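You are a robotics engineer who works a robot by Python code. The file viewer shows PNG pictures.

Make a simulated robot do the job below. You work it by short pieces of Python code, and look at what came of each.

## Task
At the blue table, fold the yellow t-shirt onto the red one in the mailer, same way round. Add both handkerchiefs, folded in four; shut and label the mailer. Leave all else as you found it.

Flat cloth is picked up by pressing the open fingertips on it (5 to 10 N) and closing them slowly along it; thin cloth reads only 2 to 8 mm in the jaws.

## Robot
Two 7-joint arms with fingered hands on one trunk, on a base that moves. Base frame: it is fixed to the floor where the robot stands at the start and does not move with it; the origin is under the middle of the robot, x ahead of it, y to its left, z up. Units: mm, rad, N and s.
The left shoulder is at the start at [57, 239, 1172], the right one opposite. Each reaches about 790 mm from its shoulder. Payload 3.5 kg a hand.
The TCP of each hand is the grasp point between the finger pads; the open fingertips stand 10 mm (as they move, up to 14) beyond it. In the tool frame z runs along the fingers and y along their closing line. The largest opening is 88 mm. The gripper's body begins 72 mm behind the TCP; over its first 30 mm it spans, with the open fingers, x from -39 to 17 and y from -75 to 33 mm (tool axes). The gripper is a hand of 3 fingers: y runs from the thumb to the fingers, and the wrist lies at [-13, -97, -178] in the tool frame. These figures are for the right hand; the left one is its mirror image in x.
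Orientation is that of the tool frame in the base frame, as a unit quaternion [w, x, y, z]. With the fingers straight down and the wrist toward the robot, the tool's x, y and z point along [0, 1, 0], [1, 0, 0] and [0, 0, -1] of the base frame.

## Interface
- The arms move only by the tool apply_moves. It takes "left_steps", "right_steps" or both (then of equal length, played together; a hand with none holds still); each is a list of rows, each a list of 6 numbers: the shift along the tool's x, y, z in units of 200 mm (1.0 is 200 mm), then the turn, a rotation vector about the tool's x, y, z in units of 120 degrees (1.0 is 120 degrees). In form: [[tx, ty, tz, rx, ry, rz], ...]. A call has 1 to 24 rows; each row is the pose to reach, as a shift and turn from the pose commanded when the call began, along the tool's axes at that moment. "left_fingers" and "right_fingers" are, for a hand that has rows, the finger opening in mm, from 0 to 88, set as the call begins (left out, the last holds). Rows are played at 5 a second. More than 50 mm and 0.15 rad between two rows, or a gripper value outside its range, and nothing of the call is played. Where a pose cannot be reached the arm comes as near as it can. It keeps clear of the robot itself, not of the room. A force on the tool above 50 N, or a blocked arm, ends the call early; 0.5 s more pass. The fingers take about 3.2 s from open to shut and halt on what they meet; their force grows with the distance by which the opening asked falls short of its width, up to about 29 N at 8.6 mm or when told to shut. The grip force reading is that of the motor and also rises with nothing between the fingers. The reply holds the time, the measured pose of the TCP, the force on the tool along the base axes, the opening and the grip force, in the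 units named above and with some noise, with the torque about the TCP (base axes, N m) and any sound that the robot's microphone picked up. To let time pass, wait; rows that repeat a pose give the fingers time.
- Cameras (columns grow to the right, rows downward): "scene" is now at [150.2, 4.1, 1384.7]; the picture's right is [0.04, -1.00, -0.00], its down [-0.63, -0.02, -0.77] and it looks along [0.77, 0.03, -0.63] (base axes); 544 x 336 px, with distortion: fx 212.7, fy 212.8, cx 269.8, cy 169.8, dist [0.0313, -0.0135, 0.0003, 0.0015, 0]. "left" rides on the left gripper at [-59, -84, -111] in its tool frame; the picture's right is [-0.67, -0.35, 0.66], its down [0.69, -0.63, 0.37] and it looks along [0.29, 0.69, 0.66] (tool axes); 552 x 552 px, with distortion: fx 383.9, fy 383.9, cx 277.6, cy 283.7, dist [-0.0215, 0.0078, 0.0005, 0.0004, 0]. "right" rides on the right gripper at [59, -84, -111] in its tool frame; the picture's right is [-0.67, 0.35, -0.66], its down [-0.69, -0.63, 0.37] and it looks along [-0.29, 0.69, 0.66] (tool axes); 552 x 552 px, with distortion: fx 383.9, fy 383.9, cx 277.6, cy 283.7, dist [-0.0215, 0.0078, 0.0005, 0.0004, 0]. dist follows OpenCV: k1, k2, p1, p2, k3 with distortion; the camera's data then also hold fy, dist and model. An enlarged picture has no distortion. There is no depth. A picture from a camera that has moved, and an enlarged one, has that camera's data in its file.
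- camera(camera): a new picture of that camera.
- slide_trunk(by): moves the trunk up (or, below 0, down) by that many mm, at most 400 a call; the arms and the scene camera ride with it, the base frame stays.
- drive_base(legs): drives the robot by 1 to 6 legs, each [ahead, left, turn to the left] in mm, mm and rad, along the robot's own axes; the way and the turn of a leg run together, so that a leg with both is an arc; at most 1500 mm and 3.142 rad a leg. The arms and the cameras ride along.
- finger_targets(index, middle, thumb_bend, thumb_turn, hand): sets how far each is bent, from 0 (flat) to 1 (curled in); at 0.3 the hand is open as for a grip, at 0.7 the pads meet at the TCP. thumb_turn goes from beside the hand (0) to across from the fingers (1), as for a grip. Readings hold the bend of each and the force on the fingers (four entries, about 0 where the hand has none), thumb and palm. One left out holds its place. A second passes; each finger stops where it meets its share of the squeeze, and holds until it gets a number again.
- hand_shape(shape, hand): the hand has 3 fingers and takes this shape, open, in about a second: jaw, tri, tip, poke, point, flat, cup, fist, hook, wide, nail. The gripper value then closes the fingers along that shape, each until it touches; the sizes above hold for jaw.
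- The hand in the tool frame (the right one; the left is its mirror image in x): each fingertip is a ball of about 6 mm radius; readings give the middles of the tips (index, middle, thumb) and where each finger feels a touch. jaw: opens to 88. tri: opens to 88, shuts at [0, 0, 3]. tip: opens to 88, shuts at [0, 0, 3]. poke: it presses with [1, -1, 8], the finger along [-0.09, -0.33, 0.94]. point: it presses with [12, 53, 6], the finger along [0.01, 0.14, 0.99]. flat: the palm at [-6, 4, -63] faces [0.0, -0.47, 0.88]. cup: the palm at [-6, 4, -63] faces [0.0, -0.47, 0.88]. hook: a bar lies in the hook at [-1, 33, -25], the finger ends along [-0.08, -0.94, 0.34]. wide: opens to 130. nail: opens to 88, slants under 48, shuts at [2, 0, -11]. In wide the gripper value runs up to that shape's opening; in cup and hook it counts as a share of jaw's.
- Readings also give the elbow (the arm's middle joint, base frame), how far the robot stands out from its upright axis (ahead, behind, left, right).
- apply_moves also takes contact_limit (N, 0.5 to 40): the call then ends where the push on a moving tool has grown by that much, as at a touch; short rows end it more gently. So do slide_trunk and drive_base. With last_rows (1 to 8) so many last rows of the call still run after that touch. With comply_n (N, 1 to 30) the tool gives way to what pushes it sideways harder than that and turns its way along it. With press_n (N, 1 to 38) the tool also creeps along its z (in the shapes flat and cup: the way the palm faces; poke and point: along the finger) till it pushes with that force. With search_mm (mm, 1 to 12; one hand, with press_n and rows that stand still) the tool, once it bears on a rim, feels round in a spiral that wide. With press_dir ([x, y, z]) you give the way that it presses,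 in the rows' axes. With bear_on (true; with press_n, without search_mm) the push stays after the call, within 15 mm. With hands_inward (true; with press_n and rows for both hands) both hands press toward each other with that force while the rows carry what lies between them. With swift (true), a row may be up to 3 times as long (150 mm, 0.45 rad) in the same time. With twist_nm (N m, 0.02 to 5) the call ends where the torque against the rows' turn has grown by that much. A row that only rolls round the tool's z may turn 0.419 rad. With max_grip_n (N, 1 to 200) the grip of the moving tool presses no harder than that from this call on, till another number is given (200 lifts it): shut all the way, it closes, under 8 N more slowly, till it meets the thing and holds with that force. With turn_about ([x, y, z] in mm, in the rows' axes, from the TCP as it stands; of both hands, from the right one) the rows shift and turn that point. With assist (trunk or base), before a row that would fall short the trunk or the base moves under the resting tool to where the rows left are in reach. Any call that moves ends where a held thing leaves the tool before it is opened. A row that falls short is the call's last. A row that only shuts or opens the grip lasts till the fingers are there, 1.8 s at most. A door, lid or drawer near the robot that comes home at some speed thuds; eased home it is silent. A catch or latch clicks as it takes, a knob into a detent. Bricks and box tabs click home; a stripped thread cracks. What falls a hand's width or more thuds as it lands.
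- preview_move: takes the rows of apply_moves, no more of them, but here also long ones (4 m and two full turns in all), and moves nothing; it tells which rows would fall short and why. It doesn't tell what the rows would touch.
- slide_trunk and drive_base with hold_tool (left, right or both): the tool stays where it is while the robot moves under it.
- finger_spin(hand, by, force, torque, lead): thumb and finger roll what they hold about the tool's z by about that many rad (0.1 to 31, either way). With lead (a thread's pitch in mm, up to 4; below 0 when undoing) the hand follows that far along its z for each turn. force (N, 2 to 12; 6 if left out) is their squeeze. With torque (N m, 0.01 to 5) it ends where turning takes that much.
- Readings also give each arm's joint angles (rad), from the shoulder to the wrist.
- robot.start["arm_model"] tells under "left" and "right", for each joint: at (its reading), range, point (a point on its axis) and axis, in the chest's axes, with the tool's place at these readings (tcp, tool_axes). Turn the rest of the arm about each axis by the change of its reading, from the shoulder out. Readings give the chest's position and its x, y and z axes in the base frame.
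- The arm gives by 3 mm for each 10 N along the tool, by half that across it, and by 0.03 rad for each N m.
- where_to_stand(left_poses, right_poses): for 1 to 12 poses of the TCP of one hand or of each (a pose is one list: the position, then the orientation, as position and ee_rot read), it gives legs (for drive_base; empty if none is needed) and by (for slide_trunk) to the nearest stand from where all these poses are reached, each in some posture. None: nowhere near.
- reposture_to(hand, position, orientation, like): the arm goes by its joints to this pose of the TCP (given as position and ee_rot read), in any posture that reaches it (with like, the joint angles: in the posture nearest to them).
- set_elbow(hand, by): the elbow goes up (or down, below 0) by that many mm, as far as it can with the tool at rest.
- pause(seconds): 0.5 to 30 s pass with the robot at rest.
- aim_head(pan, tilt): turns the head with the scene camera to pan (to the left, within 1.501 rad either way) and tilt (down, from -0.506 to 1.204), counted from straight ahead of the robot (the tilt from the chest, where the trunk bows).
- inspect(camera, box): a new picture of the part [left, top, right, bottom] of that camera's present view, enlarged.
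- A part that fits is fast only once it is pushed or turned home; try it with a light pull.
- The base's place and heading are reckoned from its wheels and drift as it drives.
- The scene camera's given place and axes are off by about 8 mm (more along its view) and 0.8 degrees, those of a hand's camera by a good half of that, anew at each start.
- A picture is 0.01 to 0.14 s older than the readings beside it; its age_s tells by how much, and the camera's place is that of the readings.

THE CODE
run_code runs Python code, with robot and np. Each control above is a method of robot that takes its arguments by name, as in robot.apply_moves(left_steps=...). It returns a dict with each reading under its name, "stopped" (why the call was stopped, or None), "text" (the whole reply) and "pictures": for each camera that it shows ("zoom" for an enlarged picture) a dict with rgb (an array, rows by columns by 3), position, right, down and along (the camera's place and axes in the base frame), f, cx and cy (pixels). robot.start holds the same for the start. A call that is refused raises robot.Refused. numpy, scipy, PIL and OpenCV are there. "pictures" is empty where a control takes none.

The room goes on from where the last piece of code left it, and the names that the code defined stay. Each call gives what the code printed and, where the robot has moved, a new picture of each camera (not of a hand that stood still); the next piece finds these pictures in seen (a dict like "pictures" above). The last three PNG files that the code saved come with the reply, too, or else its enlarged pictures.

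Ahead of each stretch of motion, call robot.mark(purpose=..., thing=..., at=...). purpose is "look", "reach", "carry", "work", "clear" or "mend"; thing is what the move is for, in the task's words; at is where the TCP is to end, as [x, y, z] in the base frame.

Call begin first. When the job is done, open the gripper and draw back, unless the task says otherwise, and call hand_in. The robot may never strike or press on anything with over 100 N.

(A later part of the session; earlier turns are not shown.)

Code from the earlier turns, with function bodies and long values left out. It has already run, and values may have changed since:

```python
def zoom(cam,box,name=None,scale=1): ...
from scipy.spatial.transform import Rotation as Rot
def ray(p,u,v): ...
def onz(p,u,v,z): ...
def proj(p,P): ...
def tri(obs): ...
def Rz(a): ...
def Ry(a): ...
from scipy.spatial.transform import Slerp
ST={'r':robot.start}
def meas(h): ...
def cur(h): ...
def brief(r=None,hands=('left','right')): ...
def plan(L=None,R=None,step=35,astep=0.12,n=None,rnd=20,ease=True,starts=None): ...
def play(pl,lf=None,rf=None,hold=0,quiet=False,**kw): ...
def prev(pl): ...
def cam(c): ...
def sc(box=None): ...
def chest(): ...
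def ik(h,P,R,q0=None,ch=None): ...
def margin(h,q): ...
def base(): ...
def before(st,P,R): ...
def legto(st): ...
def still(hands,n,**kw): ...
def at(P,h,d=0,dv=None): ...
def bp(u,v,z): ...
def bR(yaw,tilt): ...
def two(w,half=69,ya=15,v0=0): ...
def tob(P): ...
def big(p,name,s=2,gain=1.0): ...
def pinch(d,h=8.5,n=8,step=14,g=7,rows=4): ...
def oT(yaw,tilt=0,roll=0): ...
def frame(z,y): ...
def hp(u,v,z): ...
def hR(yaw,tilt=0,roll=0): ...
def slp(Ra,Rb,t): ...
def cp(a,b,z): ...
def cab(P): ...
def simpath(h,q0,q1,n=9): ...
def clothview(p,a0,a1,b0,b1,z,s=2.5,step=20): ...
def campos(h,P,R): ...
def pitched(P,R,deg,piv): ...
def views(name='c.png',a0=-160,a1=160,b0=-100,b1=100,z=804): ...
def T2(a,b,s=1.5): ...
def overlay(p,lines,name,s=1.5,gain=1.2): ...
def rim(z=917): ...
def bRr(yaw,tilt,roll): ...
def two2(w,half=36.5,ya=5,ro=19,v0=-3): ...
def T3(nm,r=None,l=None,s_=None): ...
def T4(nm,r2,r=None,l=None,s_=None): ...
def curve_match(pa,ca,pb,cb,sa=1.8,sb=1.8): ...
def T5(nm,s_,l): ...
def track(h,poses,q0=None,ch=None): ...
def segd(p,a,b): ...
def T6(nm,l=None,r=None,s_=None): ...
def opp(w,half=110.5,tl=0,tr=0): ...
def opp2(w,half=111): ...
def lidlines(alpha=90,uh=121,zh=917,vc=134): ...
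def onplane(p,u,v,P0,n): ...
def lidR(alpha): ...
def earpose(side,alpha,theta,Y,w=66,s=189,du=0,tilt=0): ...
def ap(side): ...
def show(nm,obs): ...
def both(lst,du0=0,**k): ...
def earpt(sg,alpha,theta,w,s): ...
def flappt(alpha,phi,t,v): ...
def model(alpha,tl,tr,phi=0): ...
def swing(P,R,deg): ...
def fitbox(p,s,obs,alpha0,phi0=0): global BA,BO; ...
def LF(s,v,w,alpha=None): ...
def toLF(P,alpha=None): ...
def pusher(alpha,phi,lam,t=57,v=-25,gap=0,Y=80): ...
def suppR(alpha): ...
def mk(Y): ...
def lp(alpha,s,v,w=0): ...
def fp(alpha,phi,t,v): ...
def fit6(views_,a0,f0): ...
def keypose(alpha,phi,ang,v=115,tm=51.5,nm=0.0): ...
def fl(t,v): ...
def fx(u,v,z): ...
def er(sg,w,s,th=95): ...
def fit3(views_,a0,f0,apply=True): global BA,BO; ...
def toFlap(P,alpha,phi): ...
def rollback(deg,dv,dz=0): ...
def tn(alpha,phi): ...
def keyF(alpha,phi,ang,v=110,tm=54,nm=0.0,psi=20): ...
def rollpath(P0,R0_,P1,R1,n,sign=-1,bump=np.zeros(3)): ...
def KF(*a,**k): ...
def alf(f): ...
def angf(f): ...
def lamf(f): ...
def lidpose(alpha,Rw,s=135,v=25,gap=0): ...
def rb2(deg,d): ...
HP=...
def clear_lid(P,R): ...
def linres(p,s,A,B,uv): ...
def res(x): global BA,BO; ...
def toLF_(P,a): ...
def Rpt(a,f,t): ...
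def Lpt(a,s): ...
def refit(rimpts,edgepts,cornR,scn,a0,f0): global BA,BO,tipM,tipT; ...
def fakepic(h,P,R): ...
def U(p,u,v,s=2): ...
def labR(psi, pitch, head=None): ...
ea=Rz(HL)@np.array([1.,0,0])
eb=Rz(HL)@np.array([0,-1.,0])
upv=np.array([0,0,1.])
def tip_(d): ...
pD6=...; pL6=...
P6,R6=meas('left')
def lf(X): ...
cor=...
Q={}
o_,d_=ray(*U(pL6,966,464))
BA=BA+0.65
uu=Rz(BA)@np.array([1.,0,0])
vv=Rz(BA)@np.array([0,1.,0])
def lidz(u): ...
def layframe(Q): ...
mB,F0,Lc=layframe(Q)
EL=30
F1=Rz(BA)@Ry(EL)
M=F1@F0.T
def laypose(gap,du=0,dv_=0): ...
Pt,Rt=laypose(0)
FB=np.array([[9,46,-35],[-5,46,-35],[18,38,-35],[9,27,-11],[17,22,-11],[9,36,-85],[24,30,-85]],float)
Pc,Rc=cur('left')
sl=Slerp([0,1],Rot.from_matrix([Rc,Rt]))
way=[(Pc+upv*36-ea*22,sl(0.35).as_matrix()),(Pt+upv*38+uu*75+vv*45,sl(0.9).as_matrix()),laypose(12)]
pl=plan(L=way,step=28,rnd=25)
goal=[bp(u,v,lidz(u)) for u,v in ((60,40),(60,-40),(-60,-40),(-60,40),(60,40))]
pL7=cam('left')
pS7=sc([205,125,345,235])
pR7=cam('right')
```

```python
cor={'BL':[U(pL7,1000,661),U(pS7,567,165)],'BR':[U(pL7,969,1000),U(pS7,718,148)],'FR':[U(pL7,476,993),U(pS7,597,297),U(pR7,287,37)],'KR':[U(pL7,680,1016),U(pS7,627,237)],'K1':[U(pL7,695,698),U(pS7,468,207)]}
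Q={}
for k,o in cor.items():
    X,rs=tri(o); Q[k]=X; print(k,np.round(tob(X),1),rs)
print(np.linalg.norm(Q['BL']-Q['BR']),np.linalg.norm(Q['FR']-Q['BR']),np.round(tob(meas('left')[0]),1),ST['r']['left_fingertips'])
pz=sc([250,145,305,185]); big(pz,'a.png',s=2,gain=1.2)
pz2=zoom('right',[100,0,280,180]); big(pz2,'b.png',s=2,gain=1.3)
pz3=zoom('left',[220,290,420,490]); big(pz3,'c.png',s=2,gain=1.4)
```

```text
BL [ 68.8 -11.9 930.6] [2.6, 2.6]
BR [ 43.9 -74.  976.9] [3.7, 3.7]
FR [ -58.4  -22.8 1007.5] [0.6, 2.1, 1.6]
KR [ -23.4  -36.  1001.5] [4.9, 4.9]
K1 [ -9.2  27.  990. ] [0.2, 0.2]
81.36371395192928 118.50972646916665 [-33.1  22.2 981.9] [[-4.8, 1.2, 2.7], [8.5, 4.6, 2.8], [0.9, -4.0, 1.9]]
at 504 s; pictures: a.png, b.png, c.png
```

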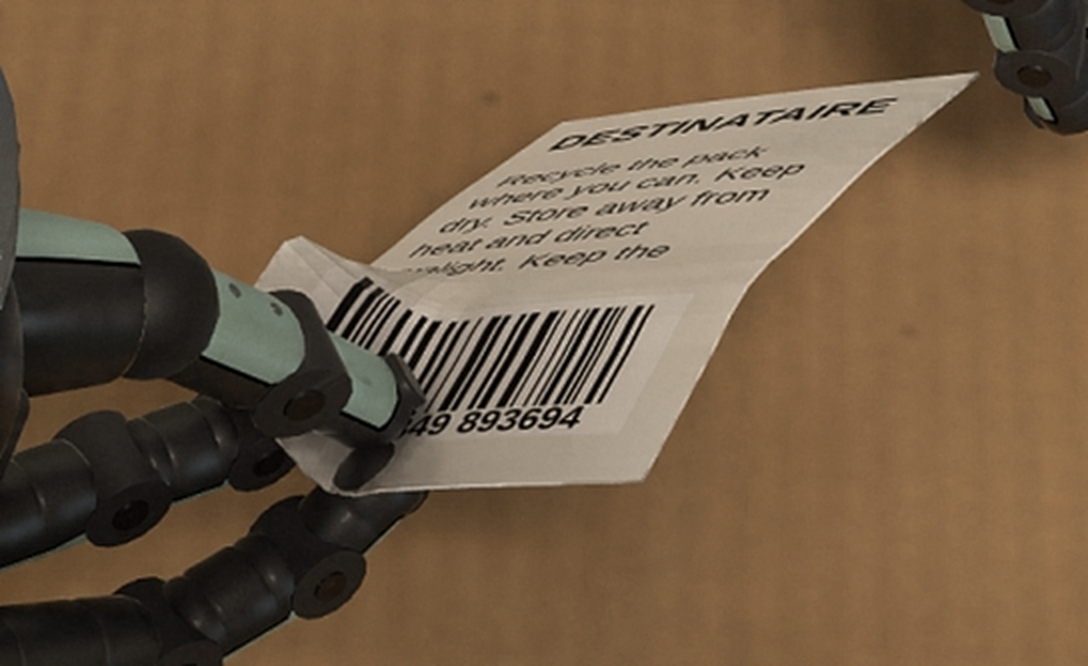

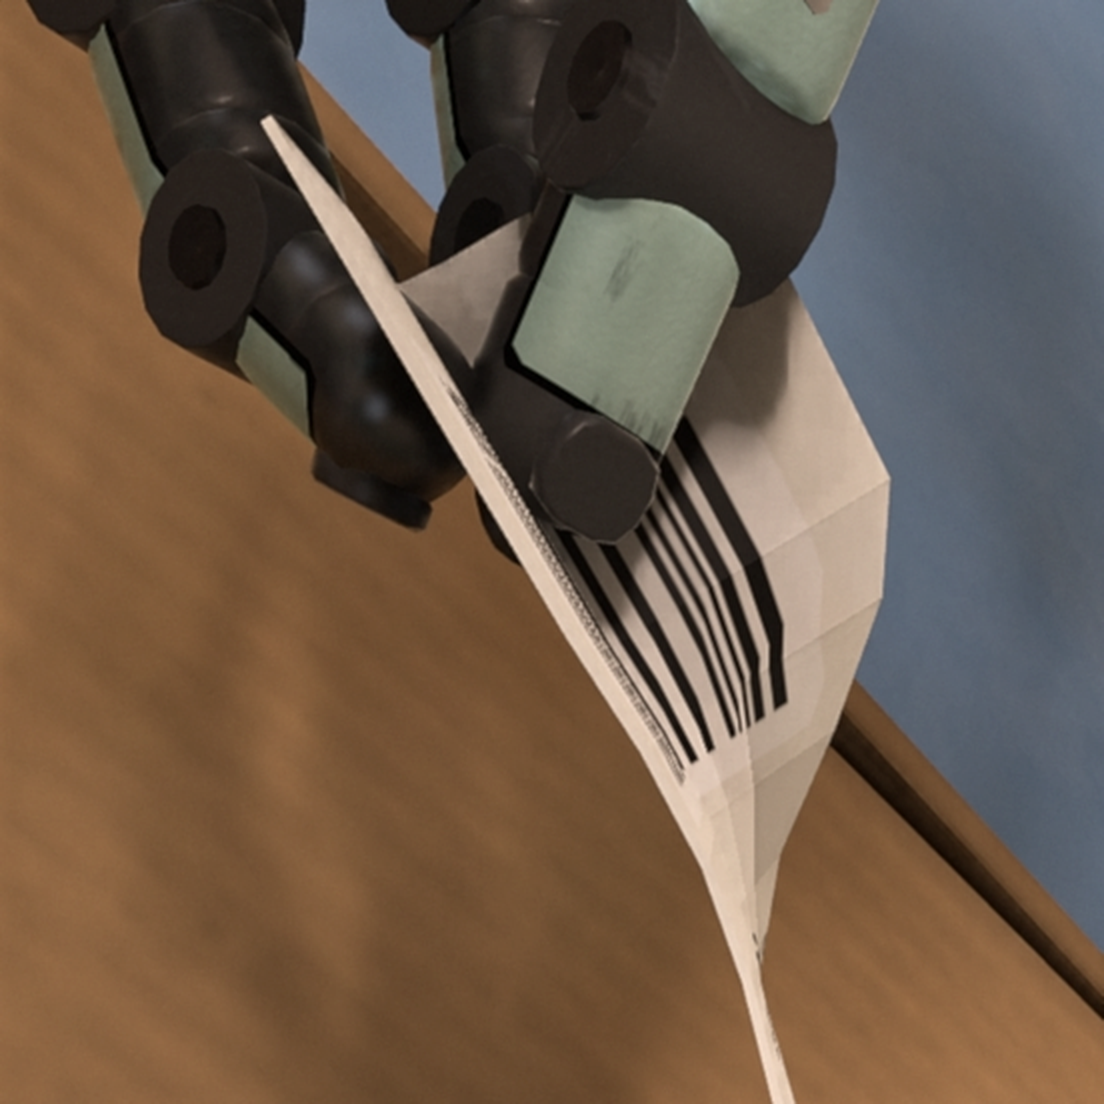

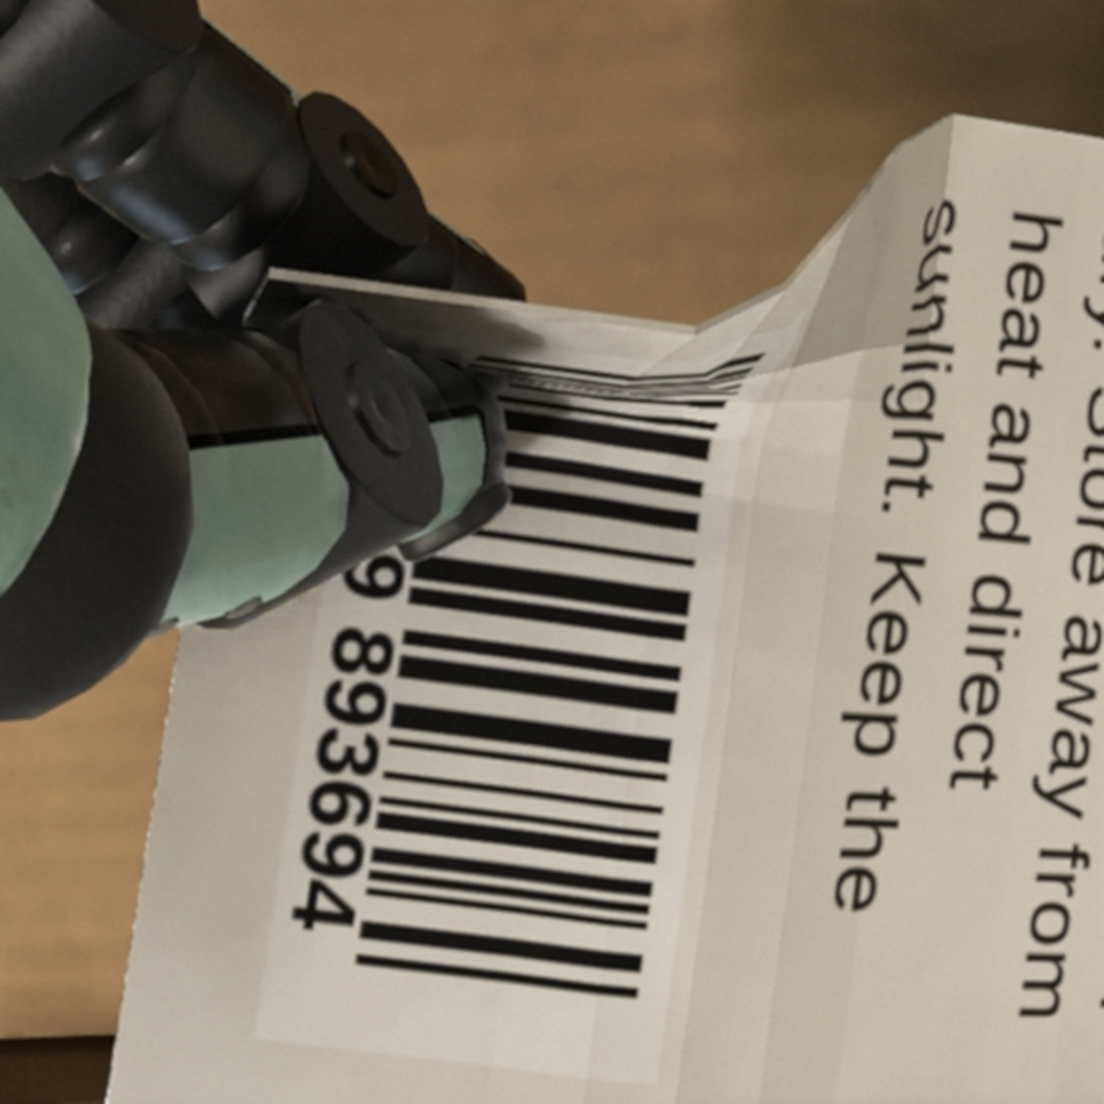

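```python
BO=bp(-2.5,1.5,0)
cor={'BL':[U(pL7,1000,661),U(pz,561,122)],'BR':[U(pL7,969,1000),U(pz,979,73)],'FR':[U(pL7,476,993),U(pz,645,481),U(pz2,267,120)]}
for k,o in cor.items():
    X,rs=tri(o); Q[k]=X; print(k,np.round(tob(X),1),rs)
P7,R7=meas('left')
def layframe2(Q):
    e1=Q['BL']-Q['BR']; e1/=np.linalg.norm(e1)
    e0=Q['BR']-Q['FR']; print('corner angle',np.degrees(np.arccos(e0@e1/np.linalg.norm(e0)))); e0=e0-e1*(e0@e1); e0/=np.linalg.norm(e0)
    return (Q['BL']+Q['BR'])/2,np.stack([e0,e1,np.cross(e0,e1)],1)
mB,F0=layframe2(Q)
for EL in (20,26,32):
    M=Rz(BA)@Ry(EL)@F0.T
    Pt,Rt=bp(60,0,lidz(60))+M@(P7-mB),M@R7
    q,e,el,wr=ik('left',Pt,Rt)
    print(EL,'turn',np.round(np.degrees(Rot.from_matrix(M).as_rotvec()),1),'TCP',np.round(tob(Pt),1),'z',np.round(Rz(-BA)@Rt[:,2],2),'y',np.round(Rz(-BA)@Rt[:,1],2),'low',np.round(min((Rt@p)[2] for p in FB),1),np.round(q,2),round(e,1),np.round(el),np.round(tob(wr)),'cam',np.round(tob(campos('left',Pt,Rt))))
```

```text
BL [ 71.  -13.2 930.6] [2.8, 2.8]
BR [ 46.5 -75.8 976.7] [3.7, 3.7]
FR [ -55.9  -24.3 1007.4] [0.6, 1.9, 1.5]
corner angle 85.79371110731432
20 turn [33.9 -8.5 19.3] TCP [-43.4   7.2 962.7] z [ 0.68 -0.12 -0.73] y [-0.5   0.65 -0.57] low -11.1 [ 1.87  0.35 -1.69  1.86 -2.22  1.77  0.6 ] 0.0 [ 640.  199. 1264.] [-123.  -45. 1142.] cam [ -45.    9. 1114.]
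26 turn [35.9 -3.  17.5] TCP [-37.9   7.2 973.3] z [ 0.6  -0.12 -0.79] y [-0.55  0.65 -0.52] low -8.2 [ 1.88  0.38 -1.66  1.78 -2.1   1.78  0.46] 0.0 [ 640.  204. 1269.] [ -98.  -45. 1160.] cam [ -24.    9. 1124.]
32 turn [37.9  2.5 15.6] TCP [-31.2   7.2 983.2] z [ 0.51 -0.12 -0.85] y [-0.6   0.65 -0.45] low -5.3 [ 1.88  0.39 -1.63  1.69 -2.    1.82  0.3 ] 0.0 [ 640.  206. 1272.] [ -71.  -45. 1175.] cam [  -1.    9. 1131.]
at 504 s; pictures: none, as the robot has not moved
```

```python
EL=24; M=Rz(BA)@Ry(EL)@F0.T
def laypose(gap,du=0,dv_=0): return bp(60+du,dv_,lidz(60)+gap)+M@(P7-mB),M@R7
RPIN=Rz(BA)@oT(90,17)
Pc,Rc=cur('left'); Pr0,Rr0=cur('right')
Pt,Rt=laypose(17); sl=Slerp([0,1],Rot.from_matrix([Rc,Rt])); slr=Slerp([0,1],Rot.from_matrix([Rr0,RPIN]))
pl=plan(L=[((Pc+Pt)/2+upv*3,sl(0.5).as_matrix()),(Pt,Rt)],R=[(bp(45,-112,982),slr(0.55).as_matrix()),(bp(48,-92,952),RPIN)],step=20,astep=0.1,rnd=10)
for (P,R),(P2,R2) in zip(pl['left'],pl['right']):
    c=[tob(P+R@R7.T@(Q[k]-P7)) for k in ('BL','BR')]
    g=min(np.linalg.norm((P+R@p)-(P2+R2@(q*np.array([-1,1,1])))) for p in HP for q in HP)
    print(np.round(tob(P)),np.round(c[0]),np.round(c[1]),np.round(tob(P2)),round(g))
pv=prev(pl)
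if 'every row' in pv['text']:
    robot.mark(purpose='carry',thing='label',at=[float(v) for v in laypose(0)[0]])
    r=play(pl); print(r['left_fingertips'])
    goal=[bp(u,v,lidz(u)) for u,v in ((60,40),(60,-40),(-60,-40),(-60,40),(60,40))]
    pL8=cam('left'); overlay(pL8,[goal,rim()],'a.png',s=2,gain=1.3)
    pS8=sc([205,125,345,235]); overlay(pS8,[goal,rim()],'b.png',s=2,gain=1.2)
    pR8=cam('right'); overlay(pR8,[goal,rim()],'c.png',s=2,gain=1.1)
```

```text
[-33.  21. 985.] [ 70.  -9. 932.] [ 46. -74. 975.] [ 41. -90. 984.] 94
[-34.  19. 986.] [ 69.  -2. 931.] [ 49. -71. 969.] [ 42. -96. 983.] 97
[-35.  17. 987.] [ 69.   4. 930.] [ 51. -68. 963.] [  43. -103.  983.] 101
[-36.  15. 988.] [ 68.  11. 930.] [ 54. -64. 957.] [  45. -109.  982.] 105
[-37.  13. 988.] [ 67.  18. 930.] [ 56. -60. 950.] [  46. -109.  977.] 103
[-38.  11. 988.] [ 65.  25. 930.] [ 57. -54. 944.] [  46. -104.  969.] 98
[-39.  10. 987.] [ 63.  32. 930.] [ 59. -49. 938.] [ 47. -98. 962.] 93
[-39.   8. 987.] [ 61.  38. 931.] [ 60. -43. 934.] [ 48. -94. 955.] 90
[-40.   7. 987.] [ 60.  41. 932.] [ 60. -41. 932.] [ 48. -92. 952.] 89
preview: every row is in reach
left fingertips at the last pose, as now bent (base frame): [[676.0, -17.0, 984.0], [665.0, -23.0, 977.0], [673.0, -24.0, 985.0]]
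right fingertips at the last pose, as now bent (base frame): [[733.0, -128.0, 950.0], [748.0, -132.0, 949.0], [739.0, -137.0, 949.0]]
t 507.2 stopped: None base [264.3, 34.5, -0.092]
  left [671.1, -21.1, 985.5] F [-1.7, 1.0, -1.2] gap 0.0 grip 10.1 elbow [638.0, 205.0, 1277.0] ff [9.1, 3.5, 0.0, 0.0, 11.9, 0.0]
  right [738.5, -132.3, 952.2] F [0.9, 0.3, 3.2] gap 0.0 grip 3.0 elbow [482.0, -434.0, 1118.0] ff [0.1, 0.1, 0.0, 0.0, 0.0, 0.0]
  > left joints allow a turn about the tool's z of: [0.873, -2.443]
  > right joints allow a turn about the tool's z of: [0.524, -3.665]
   left_touch [[-3.2, -1.9, 3.0], [7.1, 1.0, 1.1], [-0.9, -2.6, 3.3]]
[[-4.8, 1.2, 2.7], [8.4, 3.2, 2.6], [1.5, -5.6, 1.5]]
at 507 s; pictures: scene, right, left, a.png, b.png, c.png
```

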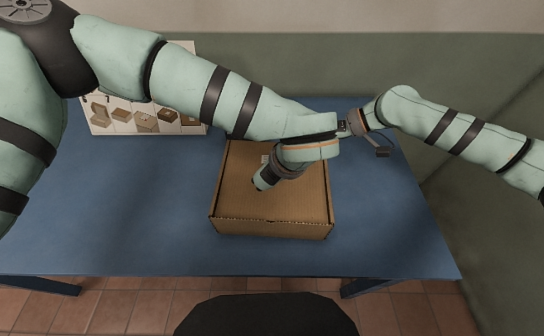

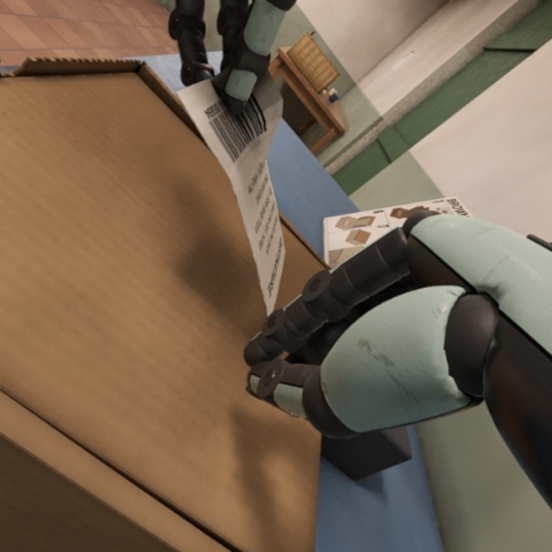

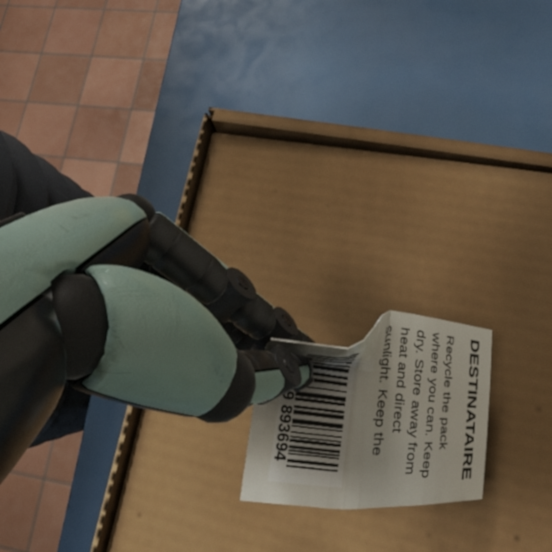

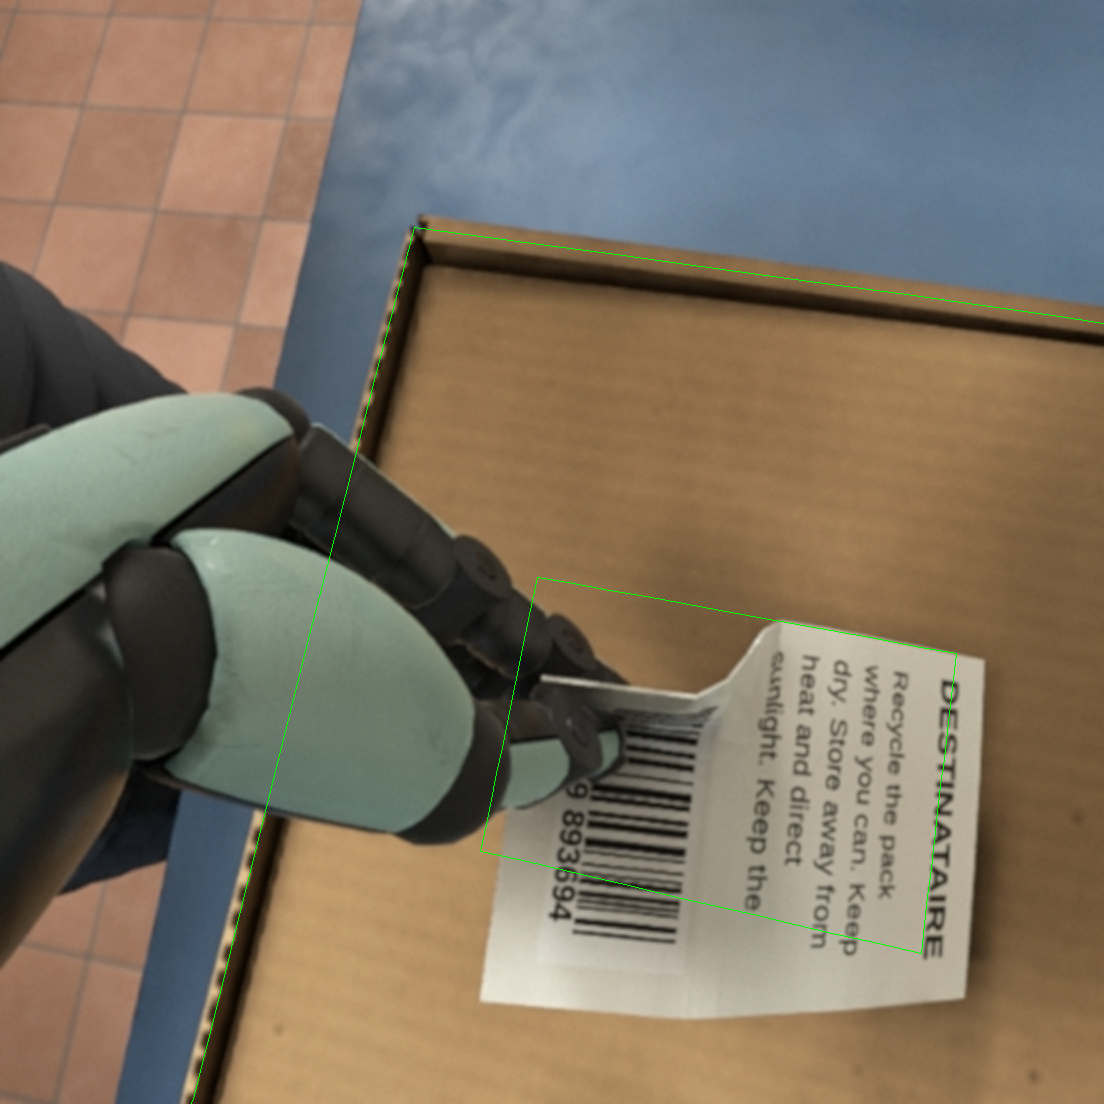

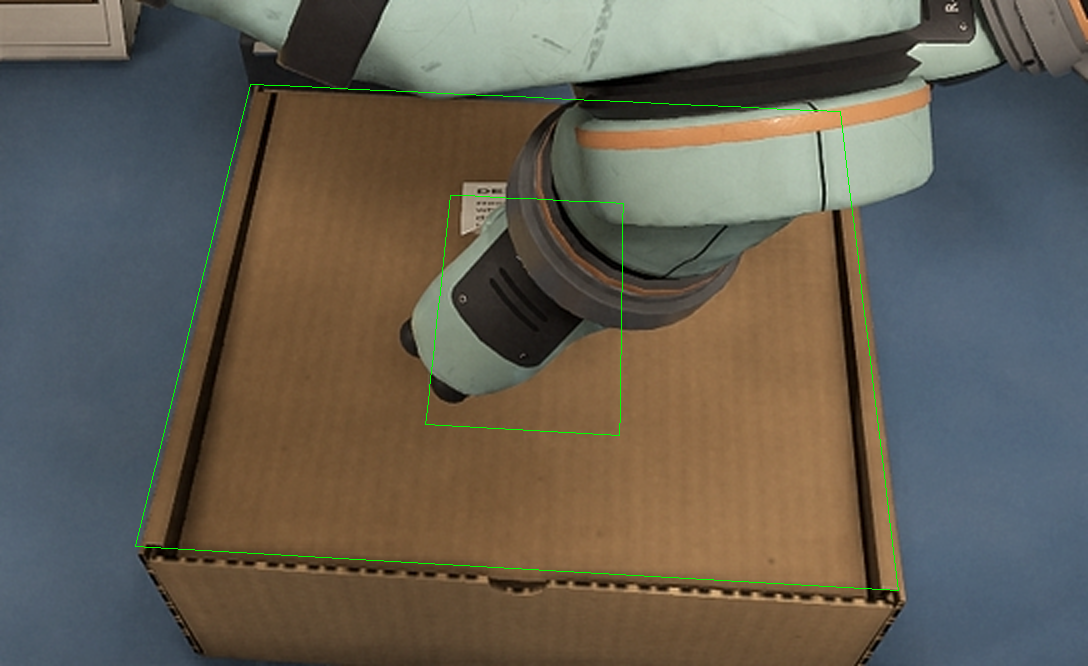

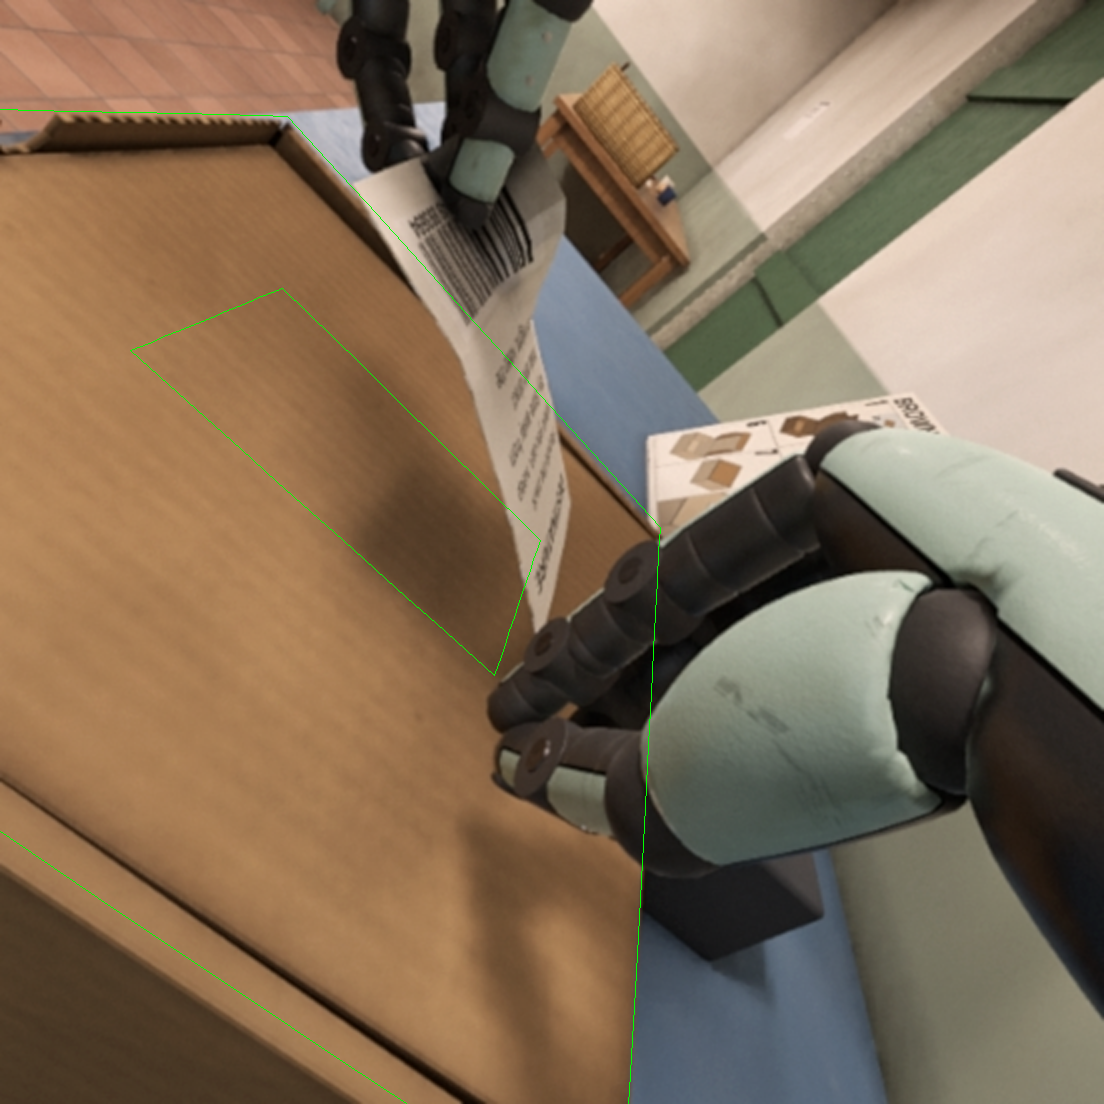

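```python
cor={'BL':[U(pL8,985,660),U(pR8,570,489)],'BR':[U(pL8,965,997),U(pR8,540,641)],'FR':[U(pL8,480,1001),U(pR8,352,183)],'KL':[U(pL8,779,621),U(pR8,533,320)]}
for k,o in cor.items():
    X,rs=tri(o); Q[k]=X; print(k,np.round(tob(X),1),rs)
print(np.linalg.norm(Q['BL']-Q['BR']),np.linalg.norm(Q['FR']-Q['BR']))
print('BL with scene',np.round(tob(tri([U(pL8,985,660),U(pR8,570,489),U(pS8,464,182)])[0]),1))
for nm_,p,uv in (('L FL',pL8,(421,214)),('L front',pL8,(185,1100)),('L left',pL8,(1100,305)),('R FL',pR8,(287,119)),('R BL',pR8,(660,537)),('R back',pR8,(630,1100)),('R right',pR8,(0,822)),('R right2',pR8,(410,1100))):
    print(nm_,np.round(tob(onz(*U(p,*uv),917)),1))
X,rs=tri([U(pL8,428,264),U(pR8,273,146)]); print('lid FL corner',np.round(tob(X),1),rs)
X,rs=tri([U(pL8,421,214),U(pR8,287,119)]); print('rim FL corner',np.round(tob(X),1),rs)
```

```text
BL [ 53.6  36.  939.8] [3.1, 3.1]
BR [ 60.2 -42.6 935.5] [2.3, 2.3]
FR [-44.1 -51.5 983.2] [0.5, 0.5]
KL [  1.1  31.6 969.1] [0.2, 0.2]
78.9679249388887 115.05208401451256
BL with scene [ 52.3  34.4 939. ]
L FL [-121.4  150.2  917. ]
L front [-124.8 -119.5  917. ]
L left [ 89.  150.5 917. ]
R FL [-121.1  141.9  917. ]
R BL [122.9 135.  917. ]
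R back [ 122.8 -120.4  917. ]
R right [  -7.  -143.9  917. ]
R right2 [  69.2 -144.2  917. ]
lid FL corner [-119.   139.6  905.4] [0.5, 0.5]
rim FL corner [-123.8  152.6  913.3] [0.7, 0.7]
at 507 s; pictures: none, as the robot has not moved
```

```python
P8,R8=meas('left'); Pc,Rc=cur('left')
mB,F0=layframe2(Q); EL0=np.degrees(np.arcsin(-F0[2,0])); print('EL now',EL0)
def lay(EL,gap):
    M=Rz(BA)@Ry(EL)@F0.T
    return bp(60,2.5,lidz(60)+gap)+M@(P8-mB)+(Pc-P8)*0.7,M@Rc
L1=[lay(EL0,9)]; sl=Slerp([0,1],Rot.from_matrix([Rc,L1[0][1]]))
L1=[(Pc+(L1[0][0]-Pc)*0.45,sl(0.55).as_matrix())]+L1+[lay(EL0-3,3),lay(EL0-6,-1),lay(EL0-9.5,-2),lay(EL0-12,-2)]
Pr0,Rr0=cur('right')
R1=[(Pr0,Rr0)]*2+[(bp(48,v,z),RPIN) for v,z in ((-86,953),(-74,954),(-63,953),(-58,951))]
for (P,R),(P2,R2) in zip(L1,R1):
    g=min(np.linalg.norm((P+R@p)-(P2+R2@(q*np.array([-1,1,1])))) for p in HP for q in HP)
    print(np.round(tob(P),1),round(min((P+R@p)[2] for p in FB)),np.round(tob(P2)),round(g))
pl={'left':L1,'right':R1}; pv=prev(pl)
if 'every row' in pv['text']:
    robot.mark(purpose='carry',thing='label',at=[float(v) for v in L1[-1][0]])
    r=play(pl); print(r['left_fingertips'])
    pL9=cam('left'); overlay(pL9,[goal,rim()],'a.png',s=2,gain=1.3)
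    pS9=sc([205,125,345,235]); overlay(pS9,[goal,rim()],'b.png',s=2,gain=1.2)
    pR9=cam('right'); overlay(pR9,[goal,rim()],'c.png',s=2,gain=1.1)
```

```text
corner angle 91.19838004280108
EL now 24.438952741198598
[-37.8  14.2 980. ] 971 [ 48. -92. 952.] 92
[-35.3  22.9 971.7] 962 [ 48. -92. 952.] 97
[-37.7  22.9 960.7] 950 [ 48. -86. 953.] 96
[-39.7  22.9 951.6] 939 [ 48. -74. 954.] 92
[-41.8  22.9 944.5] 931 [ 48. -63. 953.] 88
[-43.   22.9 940.1] 925 [ 48. -58. 951.] 87
preview: every row is in reach
left fingertips at the last pose, as now bent (base frame): [[677.0, -1.0, 938.0], [667.0, -8.0, 930.0], [673.0, -9.0, 940.0]]
right fingertips at the last pose, as now bent (base frame): [[739.0, -95.0, 949.0], [754.0, -99.0, 948.0], [745.0, -103.0, 948.0]]
t 509.5 stopped: None base [264.3, 34.5, -0.092]
  left [671.7, -3.6, 938.1] F [-3.7, -0.1, 0.2] gap 0.0 grip 10.1 elbow [644.0, 217.0, 1250.0] ff [9.0, 3.5, 0.0, 0.0, 12.0, 0.1]
  right [744.6, -98.9, 950.8] F [0.7, 0.3, 2.7] gap 0.0 grip 2.6 elbow [500.0, -418.0, 1118.1] ff [0.0, 0.0, 0.0, 0.0, 0.1, 0.0]
  > left joints allow a turn about the tool's z of: [0.698, -3.142]
  > right joints allow a turn about the tool's z of: [0.349, -3.84]
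   left_touch [[-2.9, -1.9, 3.1], [6.5, 0.5, 1.3], [-0.9, -1.8, 3.3]]
[[-4.8, 1.2, 2.7], [8.4, 3.2, 2.6], [1.5, -5.6, 1.5]]
at 510 s; pictures: scene, right, left, a.png, b.png, c.png
```

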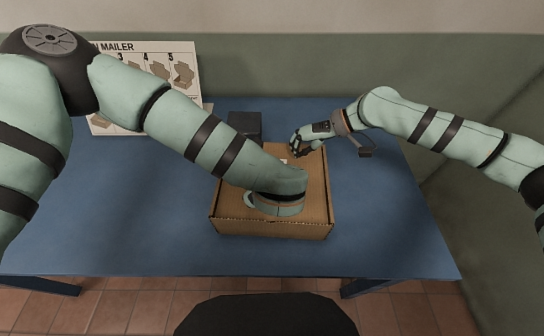

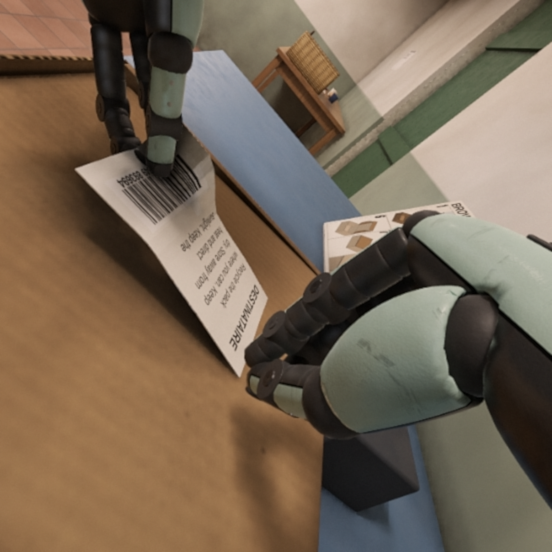

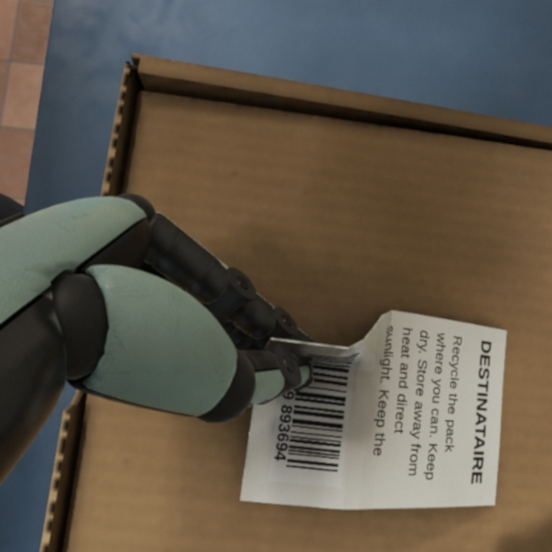

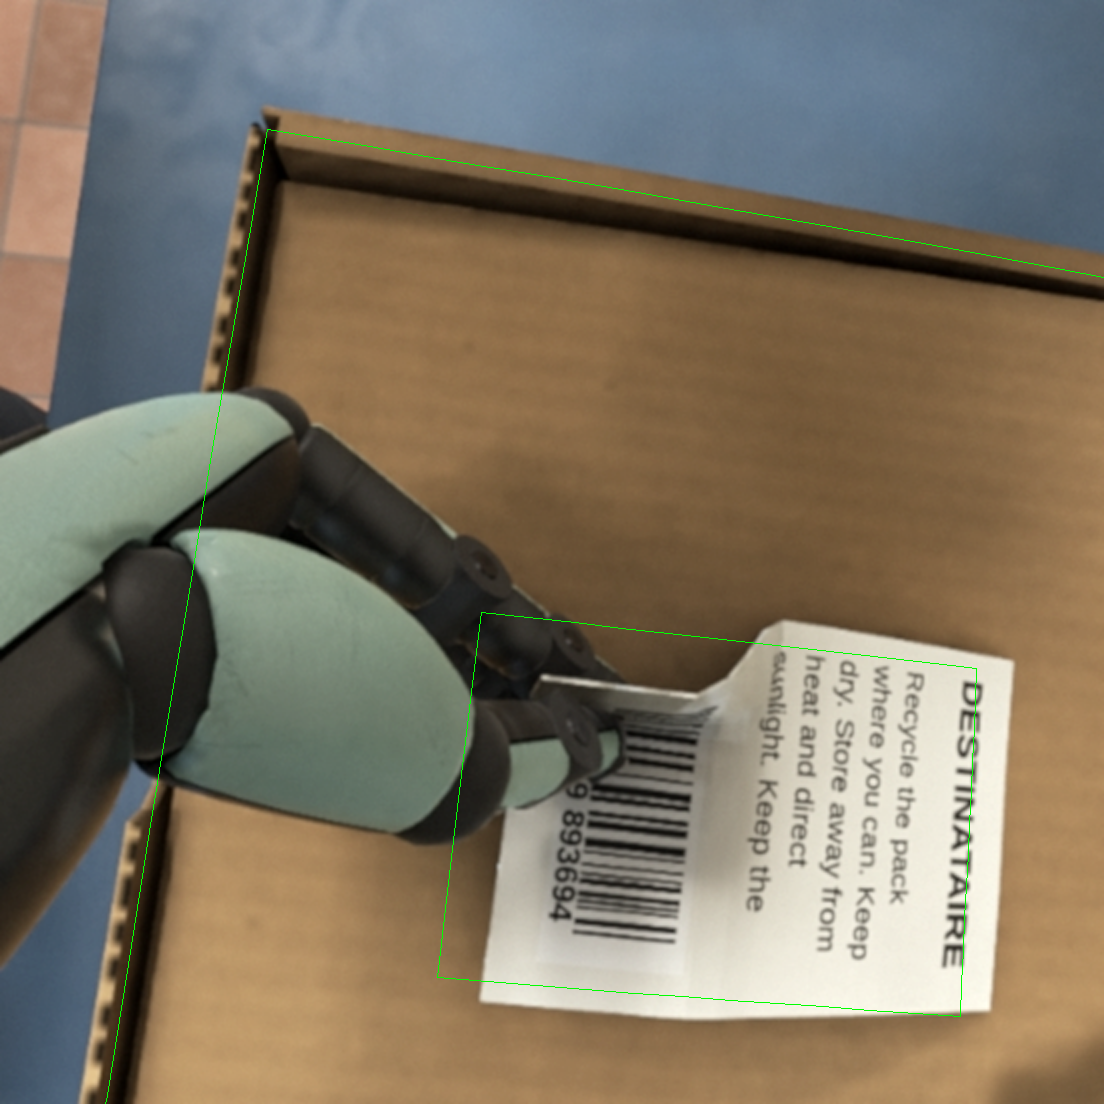

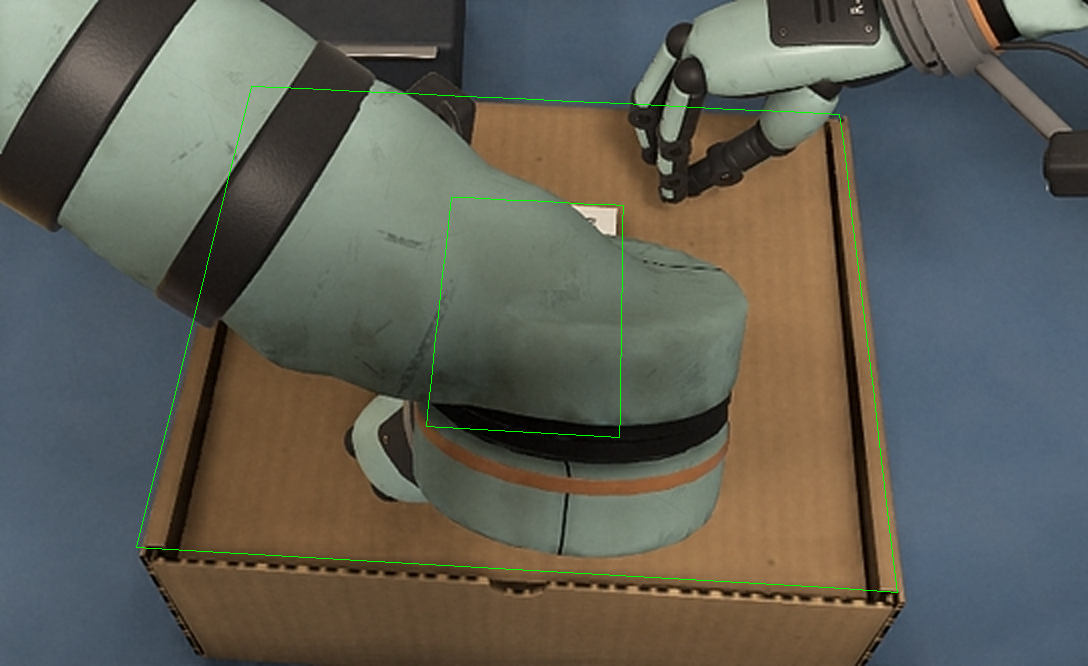

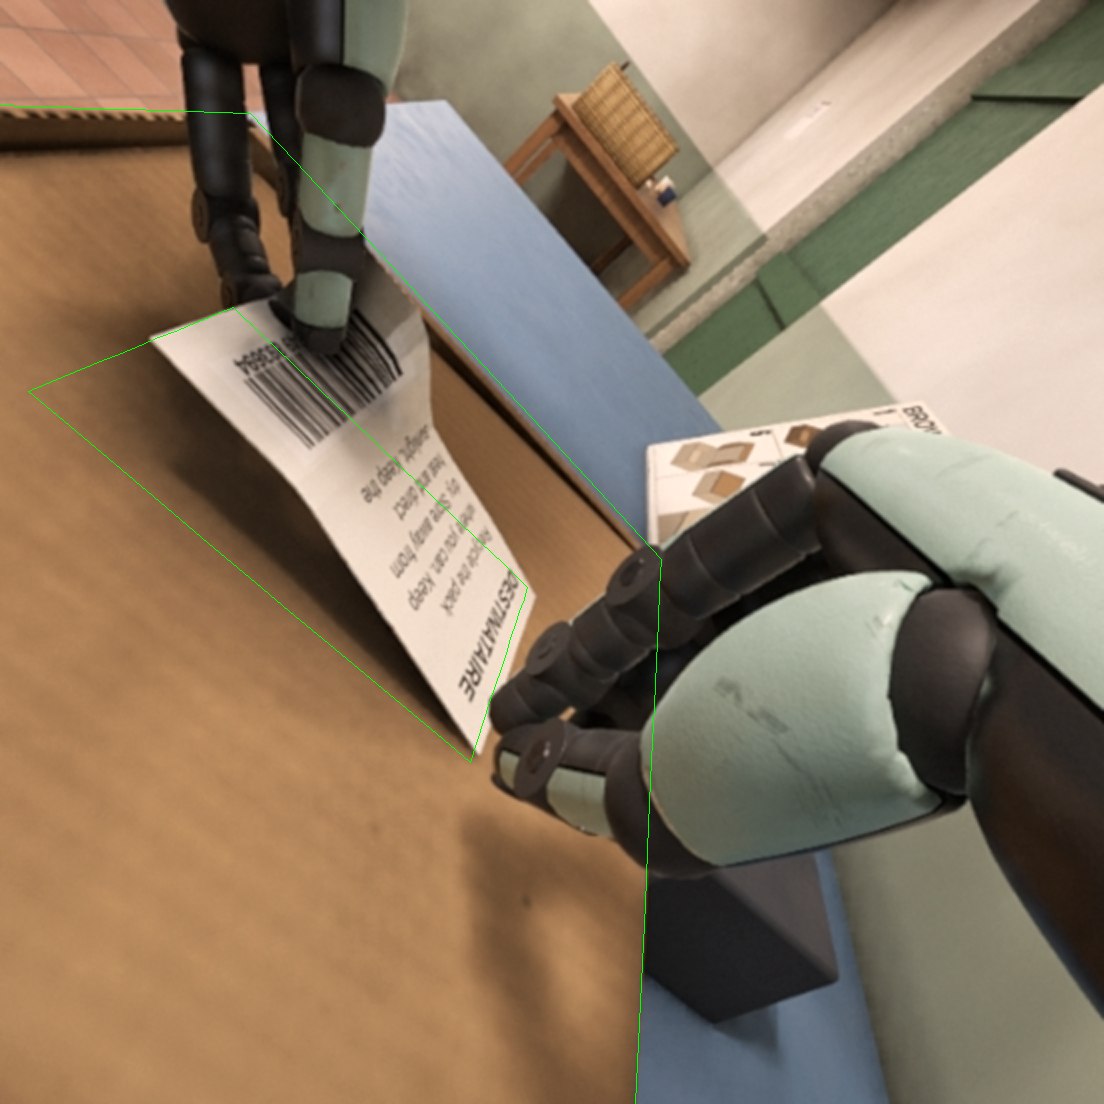

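```python
for k,o in {'BL':[U(pL9,1013,661),U(pR9,536,597)],'BR':[U(pL9,990,1010),U(pR9,479,756)]}.items():
    X,rs=tri(o); print(k,np.round(tob(X),1),rs)
robot.mark(purpose='work',thing='label',at=[float(v) for v in bp(48,0,921)])
pl={'right':[(bp(48,v,z),RPIN) for v,z in ((-44,949),(-22,944),(-6,936),(0,929))]}
pv=prev(pl); F0r=np.array(ST['r']['right_ft_force'])
if 'every row' in pv['text']:
    r=play(pl,quiet=True)
    r=play({'right':[(bp(48,0,z),RPIN) for z in (925,922,920,918.5)]},contact_limit=6); brief(r)
    P,R=meas('right'); print([np.round(tob(P+R@np.array(p)),1) for p in r['right_fingertips']])
    pL9=cam('left'); overlay(pL9,[goal,rim()],'a.png',s=2,gain=1.3)
    pR9=cam('right'); overlay(pR9,[goal,rim()],'c.png',s=2,gain=1.1)
```

```text
BL [ 67.   42.7 914.4] [2.2, 2.2]
BR [ 63.2 -37.  916.9] [2.2, 2.2]
preview: every row is in reach
right fingertips at the last pose, as now bent (base frame): [[751.0, -38.0, 927.0], [765.0, -42.0, 926.0], [756.0, -46.0, 926.0]]
t 512.0 stopped: stopped in row 4 (right hand): the force on the tool changed by as much as was asked; the commanded pose now lies on the row's line, as far along as the tool got base [264.3, 34.5, -0.092]
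  right [756.4, -41.9, 924.1] F [0.7, 0.0, 2.9] gap 0.0 grip 7.1 elbow [528.0, -378.0, 1098.0] ff [0.0, 0.1, 0.0, 0.0, 0.1, 0.1]
  > right joints allow a turn about the tool's z of: [0.349, -3.491]
  > stopped in row 4 (right hand): the force on the tool changed by as much as was asked; the commanded pose now lies on the row's line, as far along as the tool got
   left_touch [[-1.9, -1.6, 3.1], [7.0, -0.3, 1.0], [-0.8, -2.1, 2.2]]
t 512.0 stopped: stopped in row 4 (right hand): the force on the tool changed by as much as was asked; the commanded pose now lies on the row's line, as far along as the tool got base [264.3, 34.5, -0.092]
  left [671.8, -3.4, 938.1] F [-2.7, -0.3, -0.6] gap 0.0 grip 10.1 elbow [644.0, 217.0, 1250.0] ff [10.8, 3.3, 0.0, 0.1, 11.9, 0.1]
  right [756.4, -41.9, 924.1] F [0.7, 0.0, 2.9] gap 0.0 grip 7.1 elbow [528.0, -378.0, 1098.0] ff [0.0, 0.1, 0.0, 0.0, 0.1, 0.1]
  > right joints allow a turn about the tool's z of: [0.349, -3.491]
  > stopped in row 4 (right hand): the force on the tool changed by as much as was asked; the commanded pose now lies on the row's line, as far along as the tool got
   left_touch [[-1.9, -1.6, 3.1], [7.0, -0.3, 1.0], [-0.8, -2.1, 2.2]]
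[array([ 43.6,   3.2, 921.6]), array([ 59.8,   2.4, 922. ]), array([ 50.1,  -3.4, 921.7])]
at 512 s; pictures: scene, right, a.png, c.png
```

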